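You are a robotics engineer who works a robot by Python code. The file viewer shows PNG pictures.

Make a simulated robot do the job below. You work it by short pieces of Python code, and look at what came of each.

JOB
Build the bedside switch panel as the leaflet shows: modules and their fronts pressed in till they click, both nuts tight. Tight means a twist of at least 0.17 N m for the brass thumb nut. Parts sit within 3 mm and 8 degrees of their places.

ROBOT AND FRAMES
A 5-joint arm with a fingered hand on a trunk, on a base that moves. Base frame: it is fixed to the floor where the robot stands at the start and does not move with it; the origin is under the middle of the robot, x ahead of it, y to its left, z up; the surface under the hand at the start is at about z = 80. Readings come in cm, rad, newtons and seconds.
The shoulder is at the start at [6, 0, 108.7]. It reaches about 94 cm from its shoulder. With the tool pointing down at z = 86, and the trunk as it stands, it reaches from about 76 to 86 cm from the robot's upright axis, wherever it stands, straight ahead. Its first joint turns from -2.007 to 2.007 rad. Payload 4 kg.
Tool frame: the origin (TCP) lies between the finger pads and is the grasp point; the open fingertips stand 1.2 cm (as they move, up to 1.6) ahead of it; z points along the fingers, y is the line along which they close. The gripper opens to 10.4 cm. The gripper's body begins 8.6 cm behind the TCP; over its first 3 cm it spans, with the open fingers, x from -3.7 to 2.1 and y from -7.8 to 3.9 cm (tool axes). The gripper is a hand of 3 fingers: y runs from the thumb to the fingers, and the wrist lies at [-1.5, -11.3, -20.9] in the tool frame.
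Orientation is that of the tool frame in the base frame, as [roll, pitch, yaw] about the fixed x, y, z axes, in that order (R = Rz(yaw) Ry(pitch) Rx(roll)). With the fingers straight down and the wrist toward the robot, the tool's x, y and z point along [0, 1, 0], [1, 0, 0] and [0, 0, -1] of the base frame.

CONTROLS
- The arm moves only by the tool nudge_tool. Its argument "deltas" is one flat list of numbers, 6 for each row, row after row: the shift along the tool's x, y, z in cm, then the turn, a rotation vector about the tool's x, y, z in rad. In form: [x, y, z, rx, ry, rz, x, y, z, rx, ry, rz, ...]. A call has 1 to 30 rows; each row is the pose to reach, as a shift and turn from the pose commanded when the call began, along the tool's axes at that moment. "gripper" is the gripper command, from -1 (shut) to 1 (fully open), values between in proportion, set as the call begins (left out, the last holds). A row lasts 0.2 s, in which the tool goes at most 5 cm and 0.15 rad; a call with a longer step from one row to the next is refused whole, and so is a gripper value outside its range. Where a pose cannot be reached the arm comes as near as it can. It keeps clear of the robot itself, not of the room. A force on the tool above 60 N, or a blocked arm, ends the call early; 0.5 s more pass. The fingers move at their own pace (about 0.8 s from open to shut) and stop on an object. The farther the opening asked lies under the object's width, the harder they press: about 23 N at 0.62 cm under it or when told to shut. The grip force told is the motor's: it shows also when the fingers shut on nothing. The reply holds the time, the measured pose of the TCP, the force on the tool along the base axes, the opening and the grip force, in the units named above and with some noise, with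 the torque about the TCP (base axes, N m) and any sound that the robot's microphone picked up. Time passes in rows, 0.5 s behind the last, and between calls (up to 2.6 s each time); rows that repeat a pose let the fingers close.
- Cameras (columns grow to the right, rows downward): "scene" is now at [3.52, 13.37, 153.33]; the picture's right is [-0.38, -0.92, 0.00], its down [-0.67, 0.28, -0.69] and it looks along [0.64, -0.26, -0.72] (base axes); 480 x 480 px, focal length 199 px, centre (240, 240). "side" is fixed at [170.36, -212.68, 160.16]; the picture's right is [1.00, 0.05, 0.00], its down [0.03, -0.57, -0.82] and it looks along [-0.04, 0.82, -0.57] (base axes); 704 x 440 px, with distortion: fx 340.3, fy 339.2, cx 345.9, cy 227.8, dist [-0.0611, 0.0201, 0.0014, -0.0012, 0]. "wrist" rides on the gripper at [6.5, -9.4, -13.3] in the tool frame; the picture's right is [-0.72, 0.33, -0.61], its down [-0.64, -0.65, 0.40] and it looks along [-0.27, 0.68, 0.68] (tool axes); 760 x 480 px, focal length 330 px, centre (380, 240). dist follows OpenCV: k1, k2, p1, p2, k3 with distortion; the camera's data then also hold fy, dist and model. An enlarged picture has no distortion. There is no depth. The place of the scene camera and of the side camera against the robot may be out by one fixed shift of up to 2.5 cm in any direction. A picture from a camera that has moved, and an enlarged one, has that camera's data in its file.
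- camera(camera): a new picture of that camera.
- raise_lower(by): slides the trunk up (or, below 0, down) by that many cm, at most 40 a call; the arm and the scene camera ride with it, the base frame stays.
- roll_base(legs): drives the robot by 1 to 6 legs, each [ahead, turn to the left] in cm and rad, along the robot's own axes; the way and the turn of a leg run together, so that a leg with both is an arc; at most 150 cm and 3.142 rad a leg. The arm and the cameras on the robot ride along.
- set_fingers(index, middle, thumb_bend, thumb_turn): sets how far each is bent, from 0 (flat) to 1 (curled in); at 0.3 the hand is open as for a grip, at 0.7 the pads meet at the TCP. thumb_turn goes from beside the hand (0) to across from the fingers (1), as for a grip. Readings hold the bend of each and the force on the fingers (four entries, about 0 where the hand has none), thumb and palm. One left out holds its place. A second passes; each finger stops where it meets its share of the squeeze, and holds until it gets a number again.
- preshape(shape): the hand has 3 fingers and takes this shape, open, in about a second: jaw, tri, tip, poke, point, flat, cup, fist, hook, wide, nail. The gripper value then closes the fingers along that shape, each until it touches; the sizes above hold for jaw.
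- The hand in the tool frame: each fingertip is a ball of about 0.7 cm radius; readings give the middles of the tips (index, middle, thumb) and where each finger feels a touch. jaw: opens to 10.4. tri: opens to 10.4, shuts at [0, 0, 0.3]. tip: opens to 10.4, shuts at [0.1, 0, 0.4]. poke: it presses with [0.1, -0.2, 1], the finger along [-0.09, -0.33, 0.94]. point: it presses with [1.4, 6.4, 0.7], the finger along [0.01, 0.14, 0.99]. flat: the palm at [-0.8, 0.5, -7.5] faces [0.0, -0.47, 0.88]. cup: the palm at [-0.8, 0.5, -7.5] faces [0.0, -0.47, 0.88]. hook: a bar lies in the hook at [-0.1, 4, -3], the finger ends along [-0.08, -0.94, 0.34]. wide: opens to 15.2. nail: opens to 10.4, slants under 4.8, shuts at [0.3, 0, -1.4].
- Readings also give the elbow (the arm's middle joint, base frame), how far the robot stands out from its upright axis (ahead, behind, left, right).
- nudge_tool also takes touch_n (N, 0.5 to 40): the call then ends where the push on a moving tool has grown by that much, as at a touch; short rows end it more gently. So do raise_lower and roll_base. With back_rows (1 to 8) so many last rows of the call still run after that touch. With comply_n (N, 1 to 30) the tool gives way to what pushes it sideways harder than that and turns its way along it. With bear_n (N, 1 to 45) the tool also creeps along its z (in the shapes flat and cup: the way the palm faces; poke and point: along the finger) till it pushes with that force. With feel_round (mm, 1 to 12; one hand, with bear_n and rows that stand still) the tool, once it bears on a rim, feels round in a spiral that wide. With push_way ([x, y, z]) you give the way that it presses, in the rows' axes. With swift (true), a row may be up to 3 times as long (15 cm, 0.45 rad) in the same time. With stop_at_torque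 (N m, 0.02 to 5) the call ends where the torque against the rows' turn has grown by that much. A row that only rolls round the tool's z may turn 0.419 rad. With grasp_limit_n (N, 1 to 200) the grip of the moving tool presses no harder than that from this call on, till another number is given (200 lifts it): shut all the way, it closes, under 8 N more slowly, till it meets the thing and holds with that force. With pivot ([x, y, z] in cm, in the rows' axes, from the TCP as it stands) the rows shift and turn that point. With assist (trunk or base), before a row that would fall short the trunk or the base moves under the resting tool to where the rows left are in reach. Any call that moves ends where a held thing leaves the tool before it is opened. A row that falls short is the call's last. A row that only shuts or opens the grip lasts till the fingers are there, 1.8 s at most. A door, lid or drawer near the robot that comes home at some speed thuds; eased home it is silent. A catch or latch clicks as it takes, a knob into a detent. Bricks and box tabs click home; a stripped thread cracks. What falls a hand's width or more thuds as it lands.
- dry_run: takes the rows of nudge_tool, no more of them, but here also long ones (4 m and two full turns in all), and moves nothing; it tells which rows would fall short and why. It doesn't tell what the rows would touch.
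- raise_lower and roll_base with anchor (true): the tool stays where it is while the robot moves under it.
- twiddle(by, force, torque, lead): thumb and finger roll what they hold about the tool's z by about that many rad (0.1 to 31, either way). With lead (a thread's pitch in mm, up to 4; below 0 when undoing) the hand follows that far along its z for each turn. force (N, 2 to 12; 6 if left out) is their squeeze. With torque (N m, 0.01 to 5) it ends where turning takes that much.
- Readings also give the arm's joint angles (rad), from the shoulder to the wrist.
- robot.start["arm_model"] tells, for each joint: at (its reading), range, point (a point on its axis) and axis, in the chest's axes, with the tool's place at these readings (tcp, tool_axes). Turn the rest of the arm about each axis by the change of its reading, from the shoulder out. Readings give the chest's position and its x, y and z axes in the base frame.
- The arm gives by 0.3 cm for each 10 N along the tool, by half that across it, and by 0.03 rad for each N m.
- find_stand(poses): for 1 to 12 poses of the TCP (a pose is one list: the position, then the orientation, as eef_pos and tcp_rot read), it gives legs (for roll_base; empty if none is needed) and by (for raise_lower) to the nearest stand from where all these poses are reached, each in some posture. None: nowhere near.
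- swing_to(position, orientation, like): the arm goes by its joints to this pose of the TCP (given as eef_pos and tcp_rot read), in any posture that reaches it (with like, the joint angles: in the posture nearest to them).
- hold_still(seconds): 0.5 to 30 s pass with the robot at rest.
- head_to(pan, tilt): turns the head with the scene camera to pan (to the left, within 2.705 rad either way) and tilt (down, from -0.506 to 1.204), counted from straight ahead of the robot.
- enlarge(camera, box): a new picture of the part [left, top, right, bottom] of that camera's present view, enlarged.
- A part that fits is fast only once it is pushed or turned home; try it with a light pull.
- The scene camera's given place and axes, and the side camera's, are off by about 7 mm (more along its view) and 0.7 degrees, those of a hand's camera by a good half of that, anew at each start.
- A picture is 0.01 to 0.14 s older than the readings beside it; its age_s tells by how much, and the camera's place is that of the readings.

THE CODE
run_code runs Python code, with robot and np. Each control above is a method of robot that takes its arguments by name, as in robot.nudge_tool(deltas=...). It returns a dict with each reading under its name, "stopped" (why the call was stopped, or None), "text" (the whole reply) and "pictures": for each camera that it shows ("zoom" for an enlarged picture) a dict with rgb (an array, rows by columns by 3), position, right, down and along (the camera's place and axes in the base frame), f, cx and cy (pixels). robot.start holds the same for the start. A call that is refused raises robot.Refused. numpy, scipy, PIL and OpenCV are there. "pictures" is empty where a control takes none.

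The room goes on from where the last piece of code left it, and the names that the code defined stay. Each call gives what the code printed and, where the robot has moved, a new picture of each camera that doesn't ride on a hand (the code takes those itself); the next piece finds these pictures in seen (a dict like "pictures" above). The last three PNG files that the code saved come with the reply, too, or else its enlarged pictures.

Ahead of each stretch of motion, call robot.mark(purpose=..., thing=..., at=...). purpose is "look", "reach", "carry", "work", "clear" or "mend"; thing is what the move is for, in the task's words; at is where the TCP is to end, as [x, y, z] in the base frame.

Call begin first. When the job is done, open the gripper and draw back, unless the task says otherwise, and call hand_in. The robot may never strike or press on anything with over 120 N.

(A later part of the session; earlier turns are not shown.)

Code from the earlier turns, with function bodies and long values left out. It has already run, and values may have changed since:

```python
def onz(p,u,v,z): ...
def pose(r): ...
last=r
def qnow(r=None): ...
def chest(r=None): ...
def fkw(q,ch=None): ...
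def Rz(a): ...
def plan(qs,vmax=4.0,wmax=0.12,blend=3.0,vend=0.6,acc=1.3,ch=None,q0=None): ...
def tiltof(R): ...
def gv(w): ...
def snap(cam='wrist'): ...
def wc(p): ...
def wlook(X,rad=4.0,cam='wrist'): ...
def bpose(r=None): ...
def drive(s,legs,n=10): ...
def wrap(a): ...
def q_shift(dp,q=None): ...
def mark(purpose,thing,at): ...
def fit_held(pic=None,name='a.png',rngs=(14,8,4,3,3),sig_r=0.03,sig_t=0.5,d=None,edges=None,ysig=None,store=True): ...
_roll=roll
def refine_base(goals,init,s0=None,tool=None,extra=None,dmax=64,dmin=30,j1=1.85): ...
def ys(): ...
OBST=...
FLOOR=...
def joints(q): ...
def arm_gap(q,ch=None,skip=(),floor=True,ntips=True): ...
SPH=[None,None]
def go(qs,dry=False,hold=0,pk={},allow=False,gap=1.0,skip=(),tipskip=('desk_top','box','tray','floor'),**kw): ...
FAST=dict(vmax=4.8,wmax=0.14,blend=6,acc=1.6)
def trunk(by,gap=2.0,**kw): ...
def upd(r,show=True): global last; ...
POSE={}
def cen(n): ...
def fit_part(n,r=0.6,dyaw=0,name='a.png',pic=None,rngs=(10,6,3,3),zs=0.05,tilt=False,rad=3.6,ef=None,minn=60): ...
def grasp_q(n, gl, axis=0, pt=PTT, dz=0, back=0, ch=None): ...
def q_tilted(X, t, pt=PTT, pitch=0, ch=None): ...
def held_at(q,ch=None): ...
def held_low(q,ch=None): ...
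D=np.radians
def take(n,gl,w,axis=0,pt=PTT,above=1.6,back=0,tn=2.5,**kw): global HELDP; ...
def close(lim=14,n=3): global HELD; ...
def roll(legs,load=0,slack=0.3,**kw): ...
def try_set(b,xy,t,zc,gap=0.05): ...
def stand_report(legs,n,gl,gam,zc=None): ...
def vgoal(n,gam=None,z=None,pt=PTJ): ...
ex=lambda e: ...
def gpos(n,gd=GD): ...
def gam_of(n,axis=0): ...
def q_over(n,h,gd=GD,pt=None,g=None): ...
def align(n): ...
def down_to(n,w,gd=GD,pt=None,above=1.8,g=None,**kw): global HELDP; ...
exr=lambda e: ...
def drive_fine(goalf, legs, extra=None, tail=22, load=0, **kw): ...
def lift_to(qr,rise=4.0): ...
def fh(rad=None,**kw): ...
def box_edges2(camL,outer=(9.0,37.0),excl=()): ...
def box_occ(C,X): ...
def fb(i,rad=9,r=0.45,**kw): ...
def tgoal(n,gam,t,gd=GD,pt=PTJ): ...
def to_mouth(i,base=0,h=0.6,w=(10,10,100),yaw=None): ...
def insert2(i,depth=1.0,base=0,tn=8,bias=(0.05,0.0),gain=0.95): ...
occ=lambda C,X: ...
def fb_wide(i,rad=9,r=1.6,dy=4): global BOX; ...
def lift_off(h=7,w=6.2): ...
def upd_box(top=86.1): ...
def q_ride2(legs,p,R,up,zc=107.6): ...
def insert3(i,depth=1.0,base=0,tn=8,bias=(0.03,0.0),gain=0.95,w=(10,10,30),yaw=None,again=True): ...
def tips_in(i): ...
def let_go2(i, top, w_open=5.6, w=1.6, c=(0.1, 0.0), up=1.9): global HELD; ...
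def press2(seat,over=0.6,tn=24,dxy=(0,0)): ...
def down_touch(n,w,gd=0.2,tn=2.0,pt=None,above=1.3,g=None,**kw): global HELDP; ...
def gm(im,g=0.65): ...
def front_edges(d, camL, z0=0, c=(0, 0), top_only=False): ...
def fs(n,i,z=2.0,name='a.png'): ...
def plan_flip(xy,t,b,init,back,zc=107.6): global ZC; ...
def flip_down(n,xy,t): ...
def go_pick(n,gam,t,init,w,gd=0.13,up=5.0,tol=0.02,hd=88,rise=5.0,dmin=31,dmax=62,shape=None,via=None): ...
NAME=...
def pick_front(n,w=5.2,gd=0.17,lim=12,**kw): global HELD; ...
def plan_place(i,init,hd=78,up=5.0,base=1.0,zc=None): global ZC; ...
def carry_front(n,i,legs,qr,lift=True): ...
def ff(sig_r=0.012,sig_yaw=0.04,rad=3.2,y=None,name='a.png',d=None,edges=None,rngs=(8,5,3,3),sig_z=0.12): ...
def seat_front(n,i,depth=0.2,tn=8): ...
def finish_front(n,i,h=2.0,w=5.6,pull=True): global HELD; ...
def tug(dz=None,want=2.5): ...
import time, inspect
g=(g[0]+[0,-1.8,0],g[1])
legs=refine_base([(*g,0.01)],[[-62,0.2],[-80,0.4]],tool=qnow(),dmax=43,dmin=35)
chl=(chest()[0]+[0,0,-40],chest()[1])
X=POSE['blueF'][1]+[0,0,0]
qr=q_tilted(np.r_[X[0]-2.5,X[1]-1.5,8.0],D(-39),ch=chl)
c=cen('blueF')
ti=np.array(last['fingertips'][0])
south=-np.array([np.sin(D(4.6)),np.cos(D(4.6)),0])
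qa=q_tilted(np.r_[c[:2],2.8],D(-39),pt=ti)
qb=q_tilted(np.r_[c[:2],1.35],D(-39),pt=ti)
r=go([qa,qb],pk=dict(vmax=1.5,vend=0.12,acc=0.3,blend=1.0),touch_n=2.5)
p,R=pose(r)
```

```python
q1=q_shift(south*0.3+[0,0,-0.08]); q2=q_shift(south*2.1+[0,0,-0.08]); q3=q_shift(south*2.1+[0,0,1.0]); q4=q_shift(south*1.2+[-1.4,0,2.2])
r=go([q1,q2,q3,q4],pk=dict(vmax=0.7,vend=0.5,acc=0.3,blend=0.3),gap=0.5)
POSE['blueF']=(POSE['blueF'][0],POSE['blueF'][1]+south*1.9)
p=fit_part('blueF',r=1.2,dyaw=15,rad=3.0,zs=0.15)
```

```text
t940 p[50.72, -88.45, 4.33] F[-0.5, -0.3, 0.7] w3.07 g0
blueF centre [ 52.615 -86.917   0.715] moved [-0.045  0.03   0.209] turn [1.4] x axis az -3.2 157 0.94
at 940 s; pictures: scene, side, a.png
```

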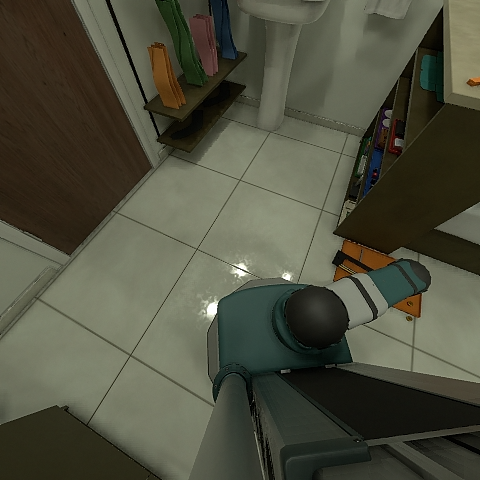

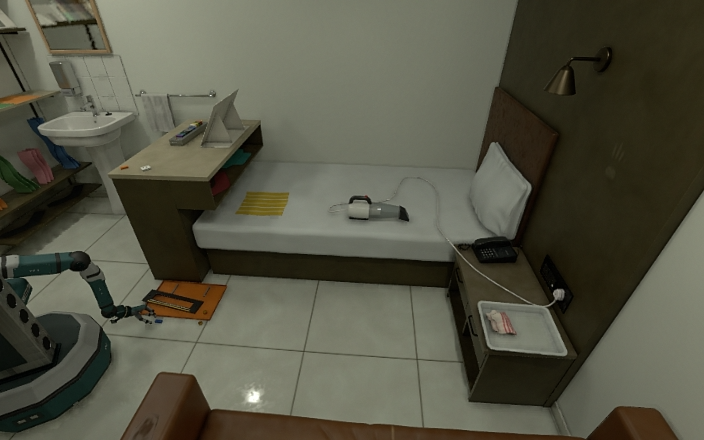

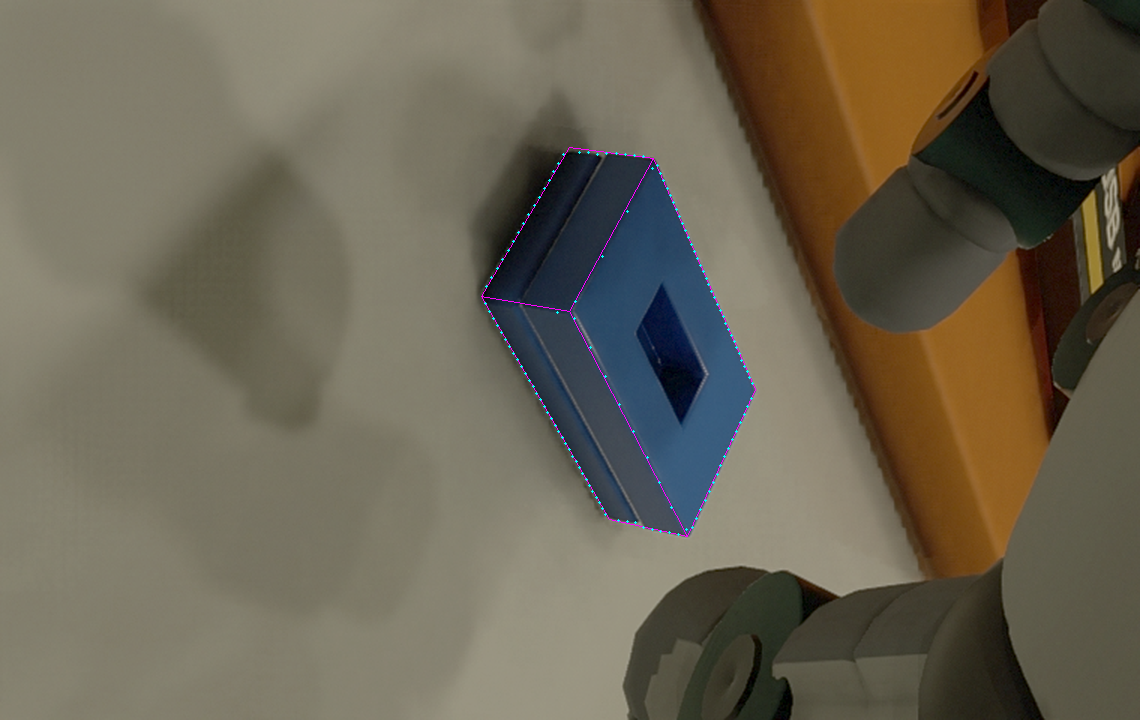

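```python
mark('reach','blue rocker',cen('blueF'))
q=grasp_q('blueF',[-1.3,0,0.22],1); R=fkw(q)[1]; print(np.degrees(np.arctan2(R[2,0],-R[2,2])),arm_gap(q,ntips=False))
r=take('blueF',[-1.3,0,0.22],2.9,axis=1,above=1.3,gap=0.5)
print(r['finger forces'],r['stopped'])
```

```text
-42.79647879286662 (1.3, 'tray', 'knI')
tilt -42.8 (1.3, 'tray', 'knI')
t942 p[51.32, -86.69, 1.25] F[0.0, -1.0, 0.3] w2.97 g0 touch: [[0.07, 3.45, -1.69], None, None]
   tips [[0.02, 2.1, 0.46], [-0.91, -0.37, -4.62], [0.0, -2.28, 0.25]] miss [ 0.17  0.1  -0.08]
[1.4, 0.1, 0.1, 0.0, 0.0, 0.0] None
at 942 s; pictures: scene, side
```

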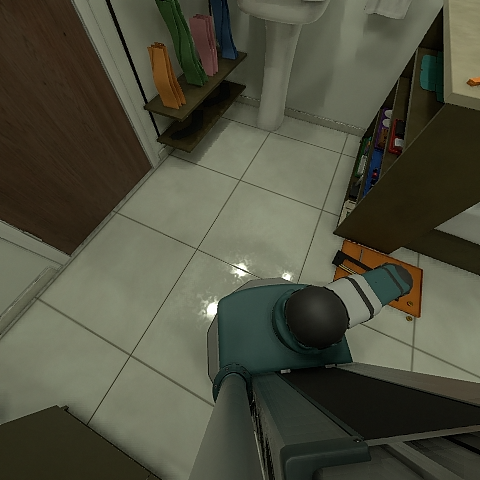

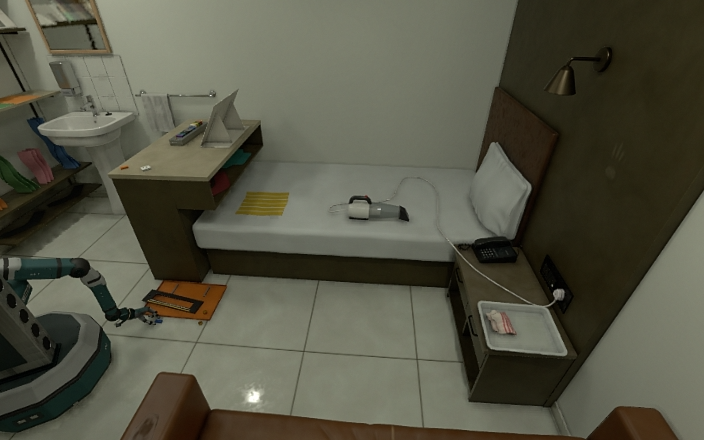

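```python
r=close(14)
print(r['width'])
assert 1.3<r['width']<2.3
mark('carry','blue rocker',[38.7,-32,82])
r=go([q_shift([0,-0.2,0.8]),q_shift([0,-0.8,5])],pk=dict(vmax=2,vend=1.2,acc=0.5),gap=0.3); print(r['finger forces'],r['width'])
pic,Rh,th=fit_held(ysig=ys(),sig_r=0.15)
POSE.pop('blueF'); FLOOR.pop('blueF')
```

```text
t944 p[51.31, -86.68, 1.26] F[-0.02, 0.03, 0.24] w1.52 g14 touch: [[0.04, 0.99, 0.38], None, [0.0, -1.12, 0.31]]
   forces [12.8, 0.1, 0.1, 0.0, 12.9, 0.0] [[0.05, 1.28, 0.4], [-0.89, -0.29, -5.5], [-0.05, -1.6, 0.35]]
1.52
t945 p[51.1, -87.46, 6.17] F[0.8, 0.3, -0.7] w1.51 g13 touch: [[0.18, 0.83, 0.36], None, [-0.05, -1.12, 0.24]]
[13.0, 0.1, 0.0, 0.0, 12.9, 0.1] 1.51
held: grip pt [-0.578 -0.119  1.406] change [ 0.085 -0.069 -0.043] [ 1.759  0.138 -0.927] 84 0.87
at 945 s; pictures: scene, side, a.png
```

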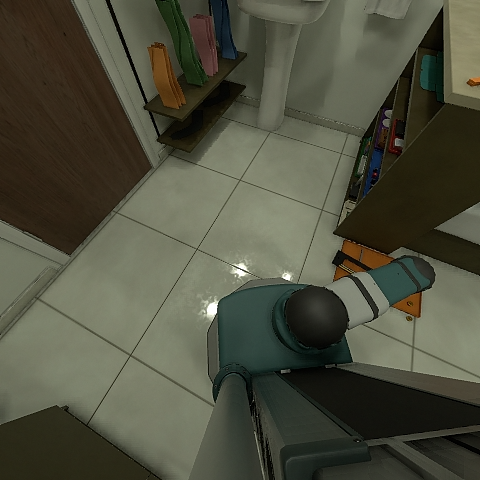

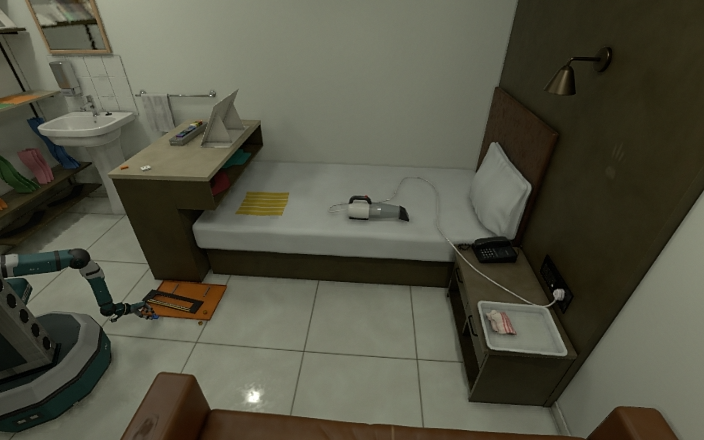

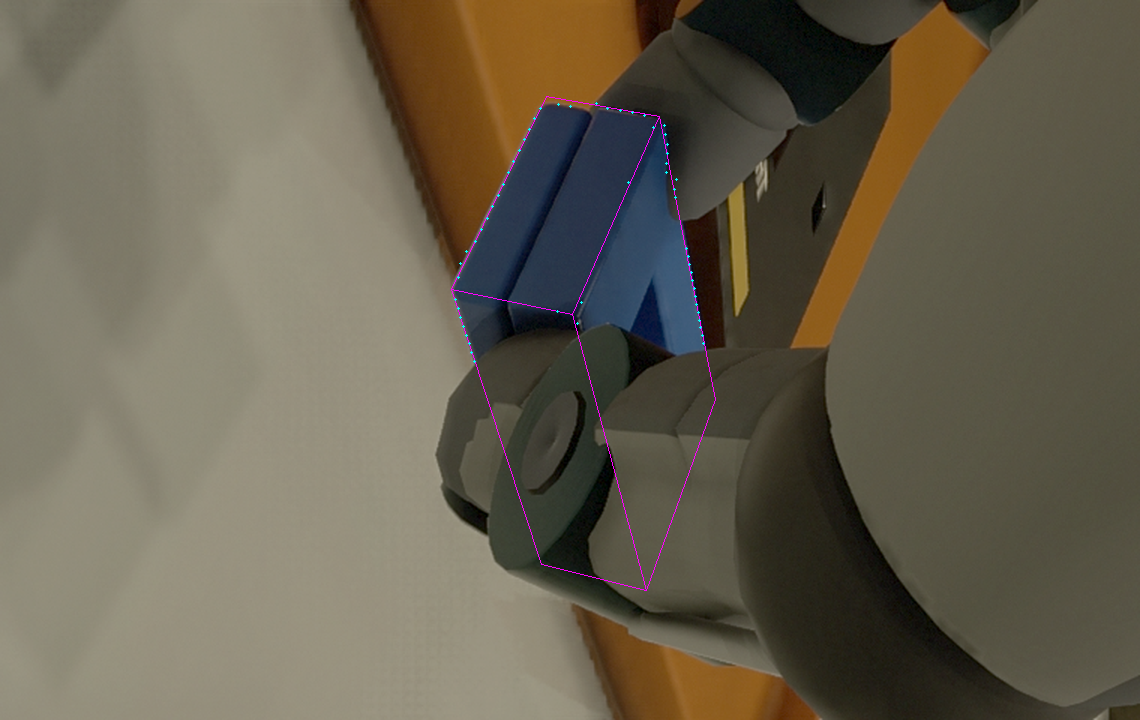

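```python
for b in ([-5,-11,D(70)],[-5,-11,D(80)],[-6,-16,D(80)],[-8,-14,D(82)],[-10,-8,D(75)]):
  for xy in ((38.7,-32),(39,-36)):
    for t in (76,79):
        o=try_set(np.array(b),xy,t,107.6)
        if o: 
            ch=(np.r_[b[:2],107.6],Rz(b[2])); R,tt=held_at(o[0],ch)
            print(b[:2],round(np.degrees(b[2])),xy,t,o[0].round(2),o[1],'fall az',round(np.degrees(np.arctan2(R[1,2],R[0,2]))),'lean',round(o[3]),o[4].round(1),'d %.1f'%np.linalg.norm(joints(o[0])[0][3]-joints(o[0])[0][1]))
        else: print(b,xy,t,None)
print(OBST['desk_top'],OBST['orangeF'],OBST['staged'])
```

```text
[-5, -11] 70 (38.7, -32) 76 [ 1.87  1.03  2.36 -1.63  1.42] (1.2, 'desk_top', 'knM') fall az 3 lean 61 [ 38.3 -32.1  83. ] d 33.2
[-5, -11] 70 (38.7, -32) 79 [ 1.87  1.07  2.34 -1.69  1.45] (0.8, 'desk_top', 'knM') fall az 3 lean 58 [ 38.3 -32.1  82.9] d 33.9
[-5, -11] 70 (39, -36) 76 [ 1.93  1.02  2.3  -1.56  1.42] (1.2, 'desk_top', 'knM') fall az -1 lean 61 [ 38.6 -36.   83. ] d 35.2
[-5, -11] 70 (39, -36) 79 [ 1.93  1.06  2.28 -1.62  1.45] (0.8, 'desk_top', 'knM') fall az -1 lean 58 [ 38.6 -36.   82.9] d 35.8
[-5, -11, np.float64(1.3962634015954636)] (38.7, -32) 76 None
[-5, -11, np.float64(1.3962634015954636)] (38.7, -32) 79 None
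[-5, -11, np.float64(1.3962634015954636)] (39, -36) 76 None
[-5, -11, np.float64(1.3962634015954636)] (39, -36) 79 None
[-6, -16] 80 (38.7, -32) 76 [ 1.94  1.03  2.38 -1.65  1.42] (1.2, 'desk_top', 'knM') fall az 9 lean 61 [ 38.3 -32.1  83. ] d 32.8
[-6, -16] 80 (38.7, -32) 79 [ 1.94  1.08  2.36 -1.71  1.45] (0.8, 'desk_top', 'knM') fall az 8 lean 58 [ 38.3 -32.1  82.9] d 33.4
[-6, -16, np.float64(1.3962634015954636)] (39, -36) 76 None
[-6, -16, np.float64(1.3962634015954636)] (39, -36) 79 None
[-8, -14, np.float64(1.4311699866353502)] (38.7, -32) 76 None
[-8, -14, np.float64(1.4311699866353502)] (38.7, -32) 79 None
[-8, -14, np.float64(1.4311699866353502)] (39, -36) 76 None
[-8, -14, np.float64(1.4311699866353502)] (39, -36) 79 None
[-10, -8] 75 (38.7, -32) 76 [ 1.94  1.02  2.19 -1.45  1.42] (1.2, 'desk_top', 'knM') fall az 4 lean 61 [ 38.3 -32.1  83. ] d 38.4
[-10, -8] 75 (38.7, -32) 79 [ 1.94  1.06  2.17 -1.51  1.45] (0.8, 'desk_top', 'knM') fall az 3 lean 58 [ 38.3 -32.1  82.9] d 38.9
[-10, -8, np.float64(1.3089969389957472)] (39, -36) 76 None
[-10, -8, np.float64(1.3089969389957472)] (39, -36) 79 None
([(30.8, -52.2), (91, -54.6), (93, 44), (33.4, 46)], 76, 80) ([(np.float64(37.44846663552293), np.float64(-42.93126857549832)), (np.float64(34.3203507457138), np.float64(-45.55067518385901)), (np.float64(35.59153336447708), np.float64(-47.06873142450168)), (np.float64(38.7196492542862), np.float64(-44.44932481614099))], 80, 81.1) ([(np.float64(52.98277139388236), np.float64(-45.505524355818324)), (np.float64(49.94210099004781), np.float64(-42.755192831211765)), (np.float64(46.93686068998991), np.float64(-46.07768146759683)), (np.float64(49.97753109382446), np.float64(-48.82801299220339))], 80, 81.05)
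at 945 s; pictures: none, as the robot has not moved
```

```python
legs,qb=plan_flip((38.7,-32),76,[-5.5,-22,82],[[70,-0.4],[35,-0.2]],np.array([-1,-0.5,5.0]))
pc,Rc=chest(); chh=(pc+[0,0,40],Rc)
print(qnow().round(2),qb.round(2))
P_=plan([qb],**FAST); print(len(P_),min(arm_gap(q,chh) for q in P_))
```

```text
legs [[36.57, -0.2238], [69.78, -0.34]] viol -0.000 end [ -5.3 -23.5] 87
[ 1.92  1.06  2.45 -1.74  1.42] (1.2, 'desk_top', 'knM') beta 17 lean 61
ride [ 1.94  0.87  2.57 -1.68  1.42] True now [  57.2 -111.2   47.7] (18.2, 'own base', 'palm0') d 26.8
[ 1.31  1.73  1.5  -1.04 -1.  ] [ 1.94  0.87  2.57 -1.68  1.42]
Traceback (most recent call last):
  File "code326", line 4, in <module>
    P_=plan([qb],**FAST); print(len(P_),min(arm_gap(q,chh) for q in P_))
  File "code16", line 56, in plan
    q,e=ik_p(k[:3],k[3],k[4],qq[-1],ch); assert e<0.05,('unreachable',k,e); assert inlim(q),('limit',q); qq.append(q)
                                                                                   ~~~~~^^^
AssertionError: ('limit', array([ 1.937,  0.872,  2.568, -1.675,  1.422]))
at 945 s; pictures: none, as the robot has not moved
```

```python
legs,qb=plan_flip((38.7,-32),76,[-10,-21,80],[[50,-0.2],[60,-0.45]],np.array([-0.5,-0.3,4.5]))
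P_=plan([qb],**FAST); print(len(P_),min(arm_gap(q,chh) for q in P_))
```

```text
legs [[91.25, -0.4258], [17.06, -0.1729]] viol -0.000 end [ -9.6 -22.5] 85
[ 1.87  1.03  2.35 -1.61  1.42] (1.2, 'desk_top', 'knM') beta 17 lean 61
ride [ 1.88  0.87  2.44 -1.54  1.42] True now [  61.1 -107.7   47.2] (17.7, 'own base', 'palm0') d 30.9
23 (21.1, 'own base', 'thumb')
at 945 s; pictures: none, as the robot has not moved
```

```python
trunk(40)
r=go([qb],pk=FAST); assert r['width']>1.3 and np.linalg.norm(pose(r)[0]-fkw(qb)[0])<1.5
print(held_low(qnow()))
roll(legs); print(bpose())
pic,Rh,th=fit_held(ysig=ys(),sig_r=0.15)
```

```text
t951 p[51.07, -87.53, 46.1] F[-0.2, -0.7, 0.1] w1.51 g14 touch: [[0.09, 0.89, 0.35], None, [0.05, -1.15, 0.29]]
t956 p[61.33, -108.07, 87.36] F[0.0, 0.5, -0.1] w1.49 g14 touch: [[0.2, 0.83, 0.43], None, [0.15, -1.08, 0.33]]
84.43794878810984
t962 p[38.46, -33.17, 87.36] F[-0.7, -0.8, 0.0] w1.48 g14 touch: [[0.14, 0.96, 0.42], None, [0.17, -1.07, 0.26]]
base [ -8.81 -22.73] 84.2 planned [ -9.39 -22.6 ] 84.6 read [-9.0, -22.71, 1.468]
[ -8.808 -22.726   1.47 ]
held: grip pt [-0.477 -0.105  1.521] change [0.102 0.014 0.115] [-0.233 -0.565  1.705] 82 0.9
at 962 s; pictures: scene, side, a.png
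```

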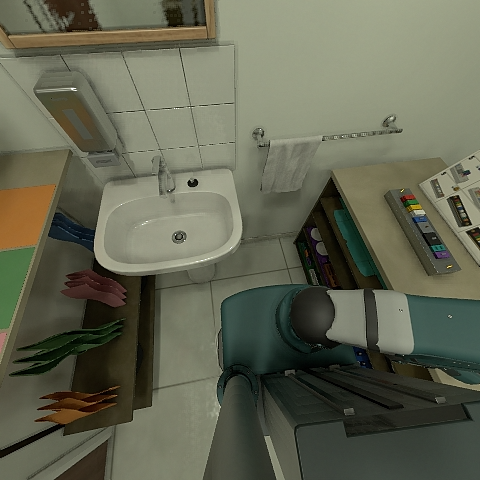

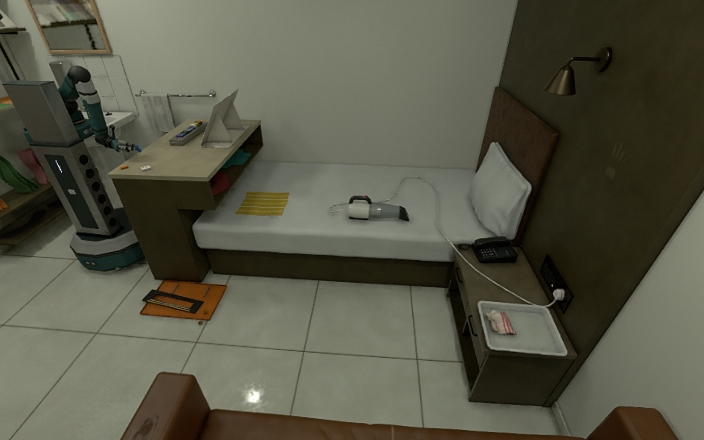

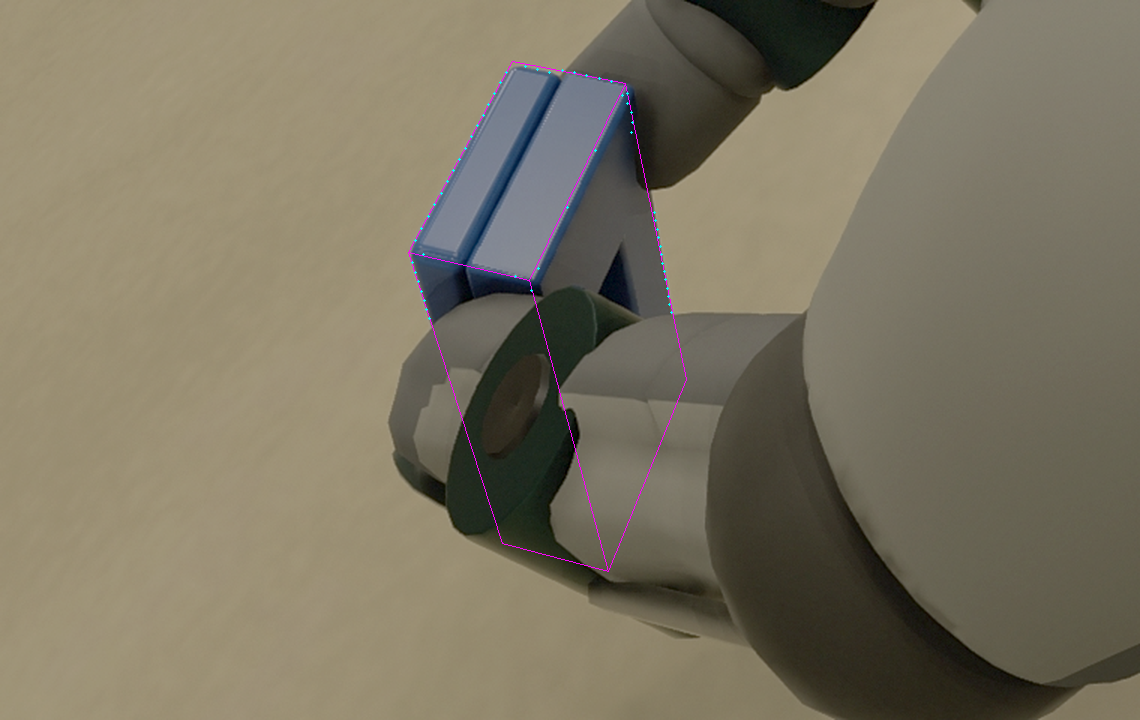

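```python
flip_down('blueF',(39.2,-32.8),77.5)
p=wlook(np.r_[pose(last)[0][:2],80.5],5); snap(p,'a.png') if False else None
from PIL import Image
Image.fromarray(p['rgb']).save('a.png')
```

```text
t964 p[38.97, -33.09, 82.84] F[0.6, -0.1, -0.7] w1.48 g14 touch: [[0.19, 0.86, 0.41], None, [0.23, -1.14, 0.38]]
low 80.01484264754635
lean 59.905225185432876
t965 p[38.96, -33.1, 82.84] F[0.18, 0.0, 0.1] w4.21 g0
None
[ 38.96 -33.1   80.  ] 15.044850903915915
at 965 s; pictures: scene, side, a.png
```

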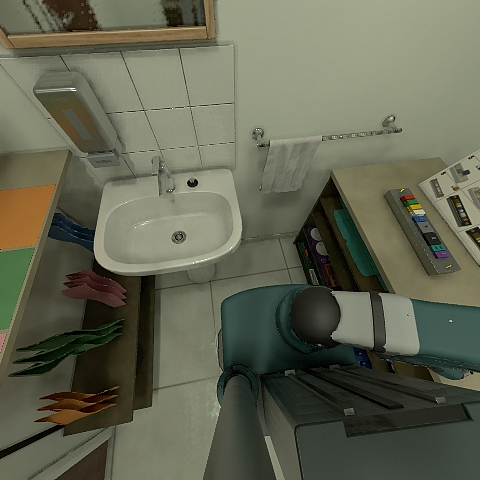

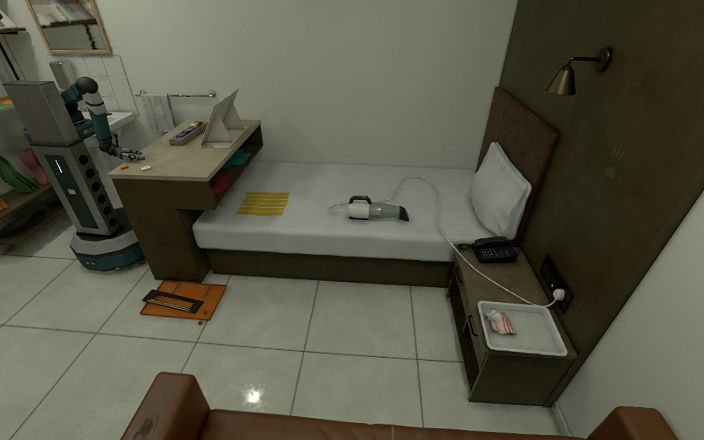

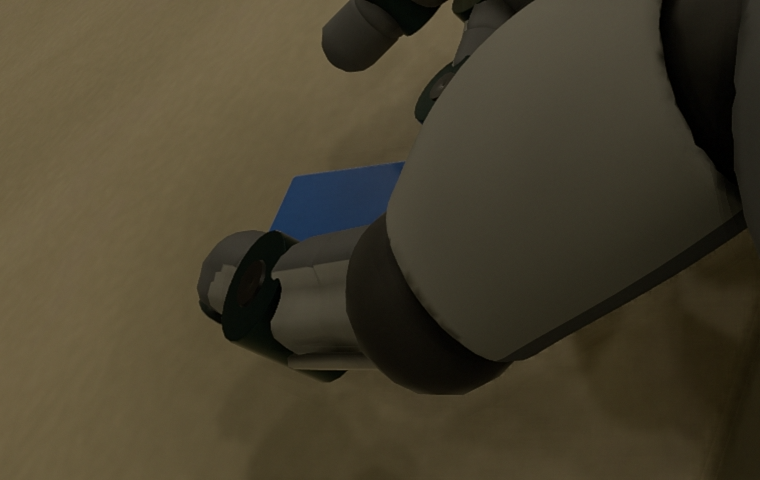

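```python
cam=wc(p); 
a=onz(p,295,178,81.0); b=onz(p,403,162,81.0); c_=onz(p,273,230,81.0); print(a,b,c_,np.degrees(np.arctan2(*(a-b)[1::-1])))
ax=(a-b)/np.linalg.norm(a-b); ay=np.array([-ax[1],ax[0],0]); ctr=a-ax*2.04-ay*0.99*np.sign((a-c_)@ay); print(ctr)
POSE['blueF']=(Rz(np.arctan2(ax[1],ax[0])),np.r_[ctr[:2],80.])
gam=np.degrees(np.arctan2(ax[1],ax[0]))
g=tgoal('blueF',gam,-3,gd=0.13); SPH[1]=None
legs=refine_base([(*g,0.02)],[[-25,0.0]],extra=lambda e:8*abs(wrap(e[2]-D(86))),dmin=31,dmax=62)
```

```text
[ 41.92  -32.636  81.   ] [ 38.849 -33.431  81.   ] [ 41.522 -31.309  81.   ] 14.514233016428808
[ 39.697 -32.189  81.   ]
legs [[-24.88, 0.0323]] cost 25 viol -0.000 end [-10.9 -47.7] 86 [(-1.1, 39.8, 77)]
at 965 s; pictures: none, as the robot has not moved
```

```python
go_pick('blueF',gam,-3,[[-25,0.03]],5.6,hd=86,shape='jaw')
r=go([q_over('blueF',3.5,gd=0.13)],gripper=gv(5.6))
p=fit_part('blueF',r=1.0,dyaw=7.5,rad=3.0)
```

```text
legs [[-24.88, 0.0323]] cost 25 viol -0.000 end [-10.9 -47.7] 86 [(-1.1, 39.8, 77)]
t970 p[42.27, -8.61, 86.22] F[0.0, -0.4, 0.0] w5.39 g0
t970 p[42.27, -8.61, 86.22] F[-0.3, 0.4, 0.7] w9.67 g0
Traceback (most recent call last):
  File "code331", line 1, in <module>
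    go_pick('blueF',gam,-3,[[-25,0.03]],5.6,hd=86,shape='jaw')
    ~~~~~~~^^^^^^^^^^^^^^^^^^^^^^^^^^^^^^^^^^^^^^^^^^^^^^^^^^^
  File "code303", line 8, in go_pick
    roll(legs)
    ~~~~^^^^^^
  File "code139", line 5, in roll
    assert G.min()>-slack,('sweep not clear',G.round(1)); assert arm_gap(qnow())[0]>1.2,arm_gap(qnow())
           ^^^^^^^^^^^^^^
AssertionError: ('sweep not clear', array([  7. ,   6.9,  13.5,  31.8,  24.2,  47.9, 226.8,  -0.5]))
at 971 s; pictures: scene, side
```

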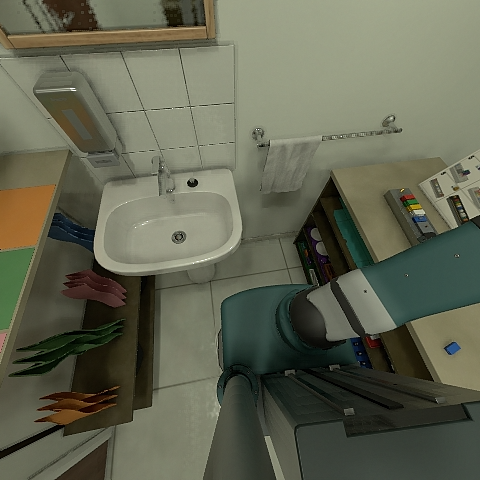

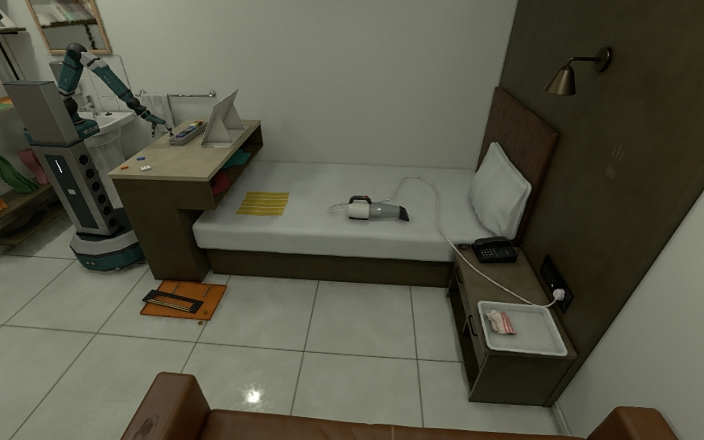

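```python
S=drive(bpose(),legs,20); zc=chest()[0][2]
print([arm_gap(qnow(),(np.r_[s[:2],zc],Rz(s[2]))) for s in S[:10]])
print(OBST['box'],last['fingertips'],last['contact_force'])
p_,R_=pose(last); print([ (p_+R_@np.array(f)).round(1) for f in last['fingertips']])
```

```text
[(-1.1, 'box', 'middle'), (-1.1, 'box', 'middle'), (-1.0, 'box', 'index'), (-1.0, 'box', 'index'), (-0.1, 'box', 'index'), (1.1, 'box', 'index'), (2.2, 'box', 'index'), (3.4, 'box', 'index'), (4.5, 'box', 'index'), (5.1, 'desk_top', 'middle')]
([(np.float64(58.55981534396618), np.float64(25.739814260224037)), (np.float64(49.588516740355196), np.float64(26.458007385259094)), (np.float64(46.61998515687695), np.float64(-10.623360176332973)), (np.float64(55.59128376048793), np.float64(-11.34155330136803))], 80, 86.2) [[0.6, 5.72, 0.21], [-1.14, 5.48, 0.4], [-0.02, -5.87, 0.15]] [-0.3, 0.4, 0.7]
[array([47.7, -6.8, 86. ]), array([47.9, -8.6, 85.9]), array([36.5, -9.9, 86.1])]
at 971 s; pictures: none, as the robot has not moved
```

```python
r=_roll(legs); assert not r['stopped'] and 'heard' not in r
r=go([q_over('blueF',3.5,gd=0.13)],gripper=gv(5.6))
p=fit_part('blueF',r=1.0,dyaw=7.5,rad=3.0)
```

```text
t975 p[39.64, -31.78, 86.16] F[-1.2, -0.8, -0.3] w9.76 g0
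base [-10.84 -47.58] 86.1 planned [-10.93 -47.41] 86.0 read [-10.64, -47.34, 1.504]
t976 p[39.52, -31.78, 84.68] F[0.9, -0.8, 0.5] w6.07 g6
Traceback (most recent call last):
  File "code333", line 3, in <module>
    p=fit_part('blueF',r=1.0,dyaw=7.5,rad=3.0)
  File "code76", line 31, in fit_part
    x,info=fit([(p,cam)],posef,x0,ef,occ=occ,prior=lambda x:np.r_[np.repeat(x[3]/(zs*5),25),x[:2]/2.0,x[4:]/0.3],name=name,rngs=rngs,step=0.12)
           ~~~^^^^^^^^^^^^^^^^^^^^^^^^^^^^^^^^^^^^^^^^^^^^^^^^^^^^^^^^^^^^^^^^^^^^^^^^^^^^^^^^^^^^^^^^^^^^^^^^^^^^^^^^^^^^^^^^^^^^^^^^^^^^^^^^^
  File "code21", line 82, in fit
    im=ov(c,[(R@a+t,R@b+t) for a,b in edgef(R.T@(cam['position']-t))],uvs=M[0][2]); im.save(name)
  File "code21", line 86, in ov
    im=Image.fromarray(gam(c,g)['rgb']); im=im.resize((int(im.width*scale),int(im.height*scale)),Image.LANCZOS)
                       ~~~^^^^^
TypeError: 'numpy.float64' object is not callable
at 975 s; pictures: scene, side, 1458_zoom.png
```

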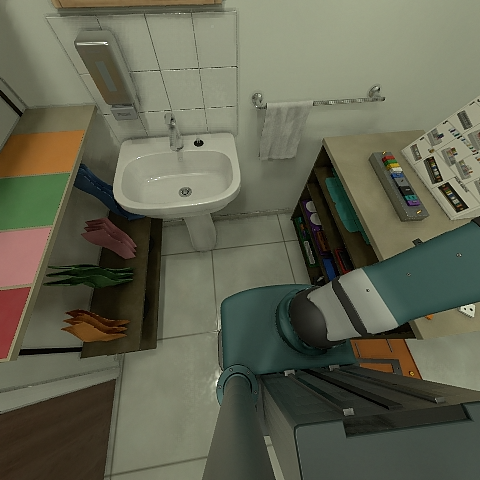

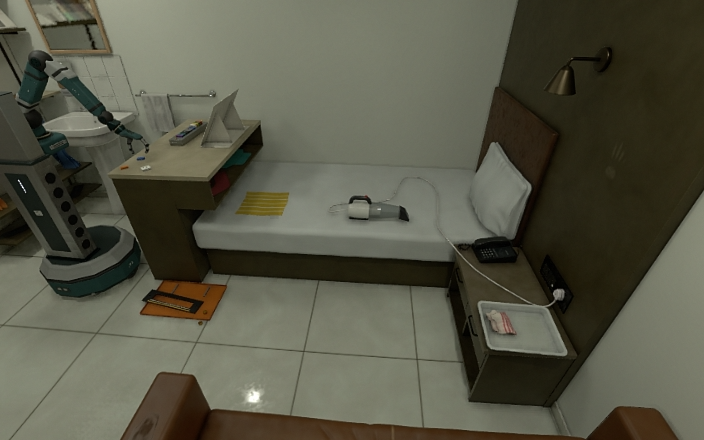

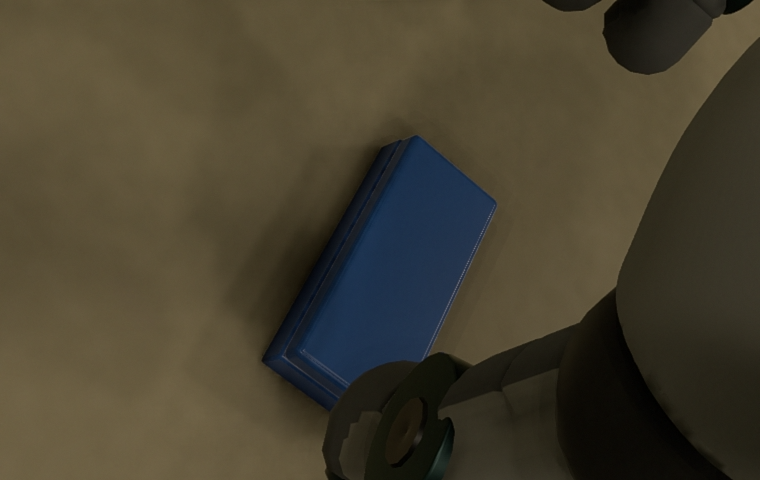

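```python
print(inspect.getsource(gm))
gam=gm
p=fit_part('blueF',r=1.0,dyaw=7.5,rad=3.0)
q=q_over('blueF',0,gd=0.17); print(tiltof(fkw(q)[1]))
```

```text
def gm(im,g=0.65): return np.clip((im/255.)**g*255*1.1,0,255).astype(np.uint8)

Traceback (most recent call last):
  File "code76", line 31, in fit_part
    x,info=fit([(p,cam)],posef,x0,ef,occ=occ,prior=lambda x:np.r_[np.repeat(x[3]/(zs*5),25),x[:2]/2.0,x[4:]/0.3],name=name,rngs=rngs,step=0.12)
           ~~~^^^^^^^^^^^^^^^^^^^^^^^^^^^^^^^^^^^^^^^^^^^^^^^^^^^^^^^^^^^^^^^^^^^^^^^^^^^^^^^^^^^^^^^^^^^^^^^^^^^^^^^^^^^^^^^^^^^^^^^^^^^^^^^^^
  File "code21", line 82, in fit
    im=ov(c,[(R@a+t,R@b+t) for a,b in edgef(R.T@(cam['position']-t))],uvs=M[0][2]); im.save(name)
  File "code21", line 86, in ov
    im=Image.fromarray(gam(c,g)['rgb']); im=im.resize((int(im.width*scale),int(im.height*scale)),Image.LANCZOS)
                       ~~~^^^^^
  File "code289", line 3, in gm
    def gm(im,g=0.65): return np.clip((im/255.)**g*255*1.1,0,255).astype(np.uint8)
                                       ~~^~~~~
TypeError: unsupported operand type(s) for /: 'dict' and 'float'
at 975 s; pictures: 1461_zoom.png
```

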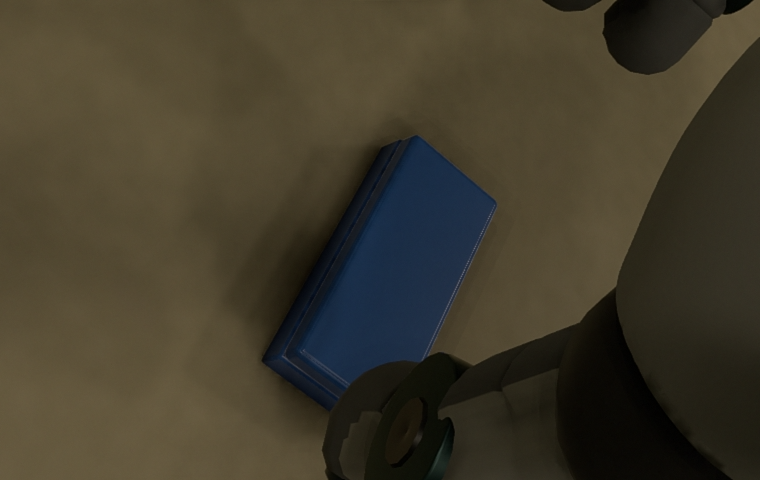

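```python
def gam(c,g=0.65):
    o=dict(c); o['rgb']=np.clip((c['rgb']/255.)**g*255,0,255).astype(np.uint8); return o
p=fit_part('blueF',r=1.0,dyaw=7.5,rad=3.0)
q=q_over('blueF',0,gd=0.17); print(tiltof(fkw(q)[1]))
```

```text
blueF centre [ 39.332 -32.598  80.491] moved [-0.365 -0.409 -0.009] turn [-0.3] x axis az 14.3 131 0.92
-3.9523298164866794
at 975 s; pictures: a.png
```

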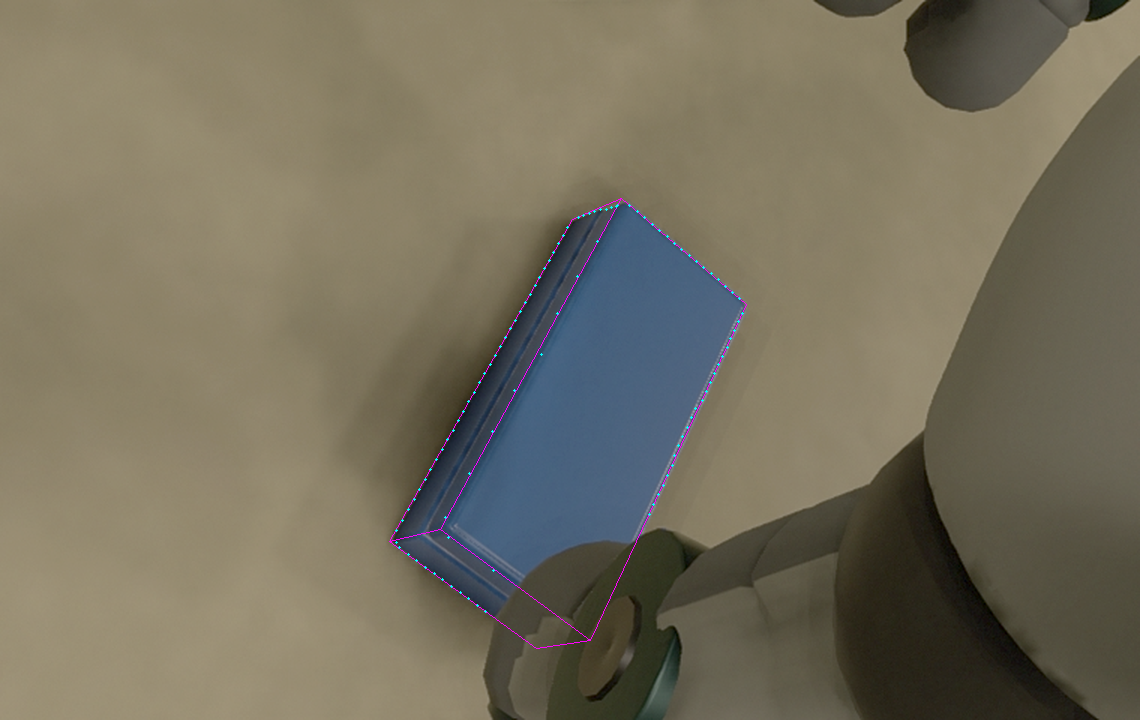

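```python
pick_front('blueF',w=5.2)
legs,qr=plan_place(4,[[55,-0.1]])
```

```text
tilt -4.0
t978 p[39.25, -32.38, 81.24] F[-1.2, -0.6, 1.4] w5.14 g0 touch: [[0.92, 3.36, 1.25], None, None]
   miss [-0.07 -0.03  0.08] [[0.56, 3.25, 0.46], [-1.13, 3.25, 0.41], [0.0, -3.38, 0.31]]
t979 p[39.44, -32.47, 81.32] F[0.44, -0.05, 1.28] w3.65 g9 touch: [[0.87, 2.33, 0.9], None, [0.08, -2.31, 0.27]]
   forces [2.9, 0.2, 0.1, 0.0, 1.4, 0.1] [[0.61, 2.4, 0.39], [-1.09, 2.51, 0.33], [0.01, -2.88, 0.26]]
t980 p[39.34, -32.37, 84.16] F[0.0, 0.3, 0.0] w3.37 g12 touch: [[0.63, 1.92, 0.42], [-1.13, 1.86, 0.42], [-0.03, -2.21, 0.31]]
[7.0, 4.8, 0.0, 0.0, 11.8, 0.0]
held [-0.159 -0.091  1.273] turn [-0.4 -0.1 -0. ] 96 0.97
[-0.159 -0.091  1.273] [-0.4 -0.1 -0. ]
legs [[60.97, -0.285]] cost 62 viol -0.000 end [ 1.8 12.1] 70 [(0.0, 38.4, 80)]
[ 1.39  0.32  2.18  0.   -0.11] True
at 980 s; pictures: scene, side, a.png
```

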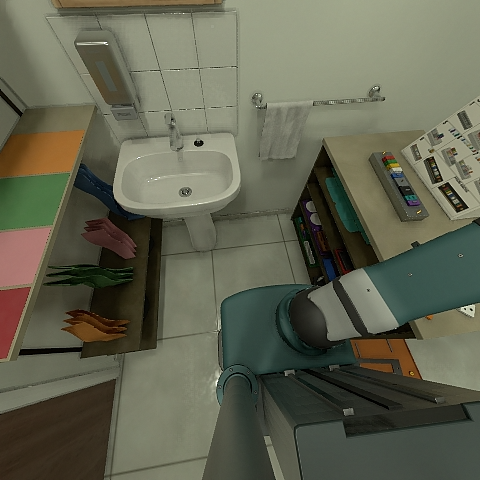

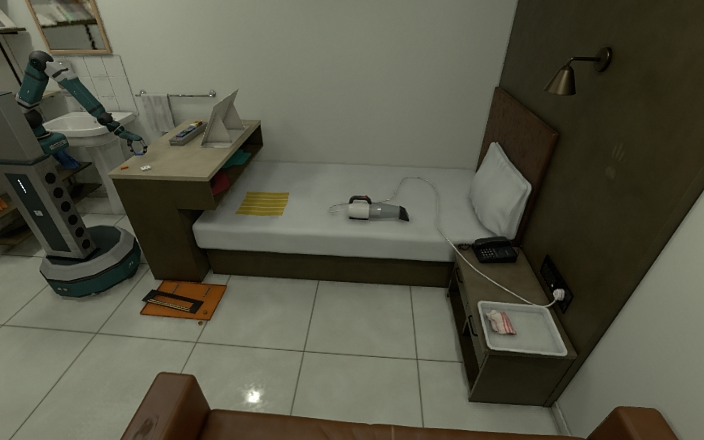

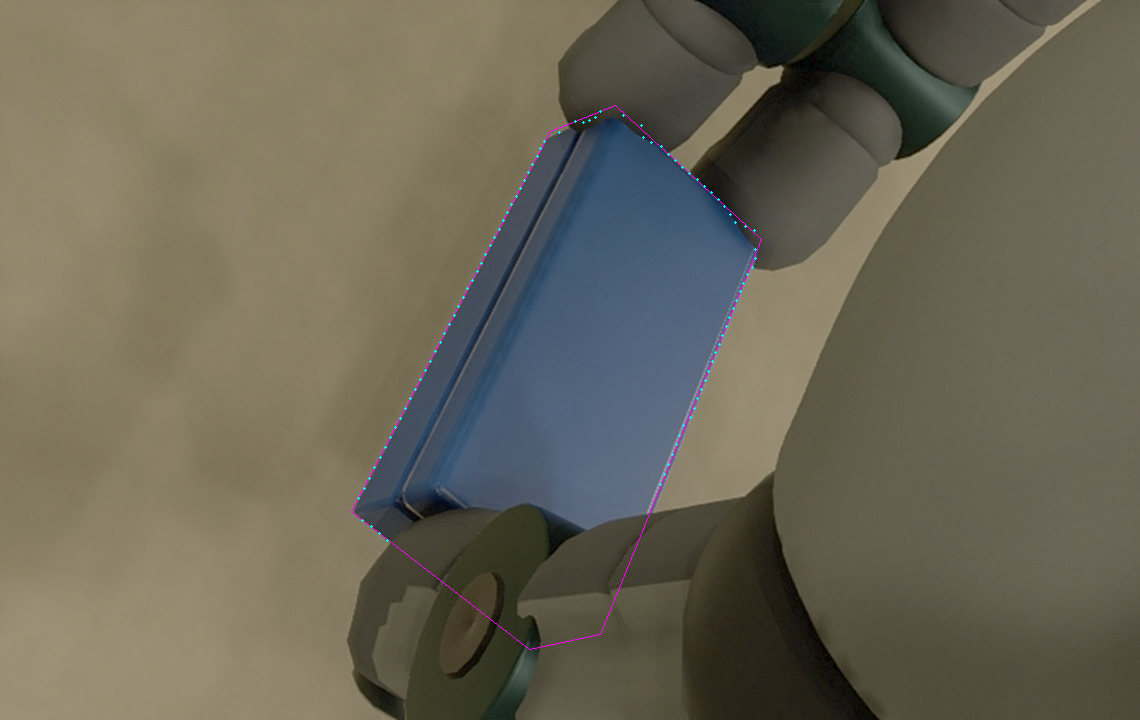

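```python
carry_front('blueF',4,legs,qr)
```

```text
t981 p[38.66, -34.65, 91.24] F[0.0, 0.4, -0.7] w3.37 g12 touch: [[0.61, 1.87, 0.45], [-1.08, 1.85, 0.38], [0.05, -2.23, 0.28]]
held [-0.162 -0.1    1.282] turn [-0.1 -0.   0.1] 92 0.97
t984 p[46.35, -5.2, 91.2] F[0.1, 0.2, 0.6] w3.34 g12 touch: [[0.59, 1.84, 0.35], [-1.07, 1.87, 0.37], [0.06, -2.18, 0.26]]
base [-4.83 -8.71] 75.6 planned [-4.81 -8.97] 75.6 read [-4.77, -8.55, 1.323]
legs [[21.76, -0.1126]] cost 22 viol 0.000 end [ 1.7 12. ] 69 [(0.0, 38.3, 79)]
t986 p[52.98, 9.43, 91.35] F[0.4, 0.2, 0.3] w3.34 g12 touch: [[0.67, 1.88, 0.37], [-1.15, 1.96, 0.38], [-0.03, -2.25, 0.31]]
base [ 1.71 11.6 ] 69.3 planned [ 1.74 12.02] 69.2 read [1.82, 11.39, 1.21]
line error 0.64 deg
held [-0.111 -0.117  1.236] turn [-0.3 -0.1  0.8] 92 0.97
bay 5 [52.738  9.87  84.136] change [-0.02  -0.241  0.136] [0.125 1.005 0.008] 383 0.97 yaw -4.62
orientation error [-0.4    0.068 -0.03 ]
t987 p[52.83, 10.15, 87.22] F[0.7, 0.3, -0.5] w3.32 g12 touch: [[0.61, 1.93, 0.34], [-1.03, 1.86, 0.4], [-0.02, -2.2, 0.27]]
held [-0.121 -0.119  1.27 ] turn [-0.4 -0.1 -0.3] 91 0.97
bay 5 [52.741 10.009 84.115] change [ 0.003  0.138 -0.021] [ 0.145  0.74  -0.023] 267 0.96 yaw -4.64
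(array([-0.05 , -0.068,  0.848]), array([-0.337,  0.092,  0.867]))
at 987 s; pictures: scene, side, a.png, b.png
```

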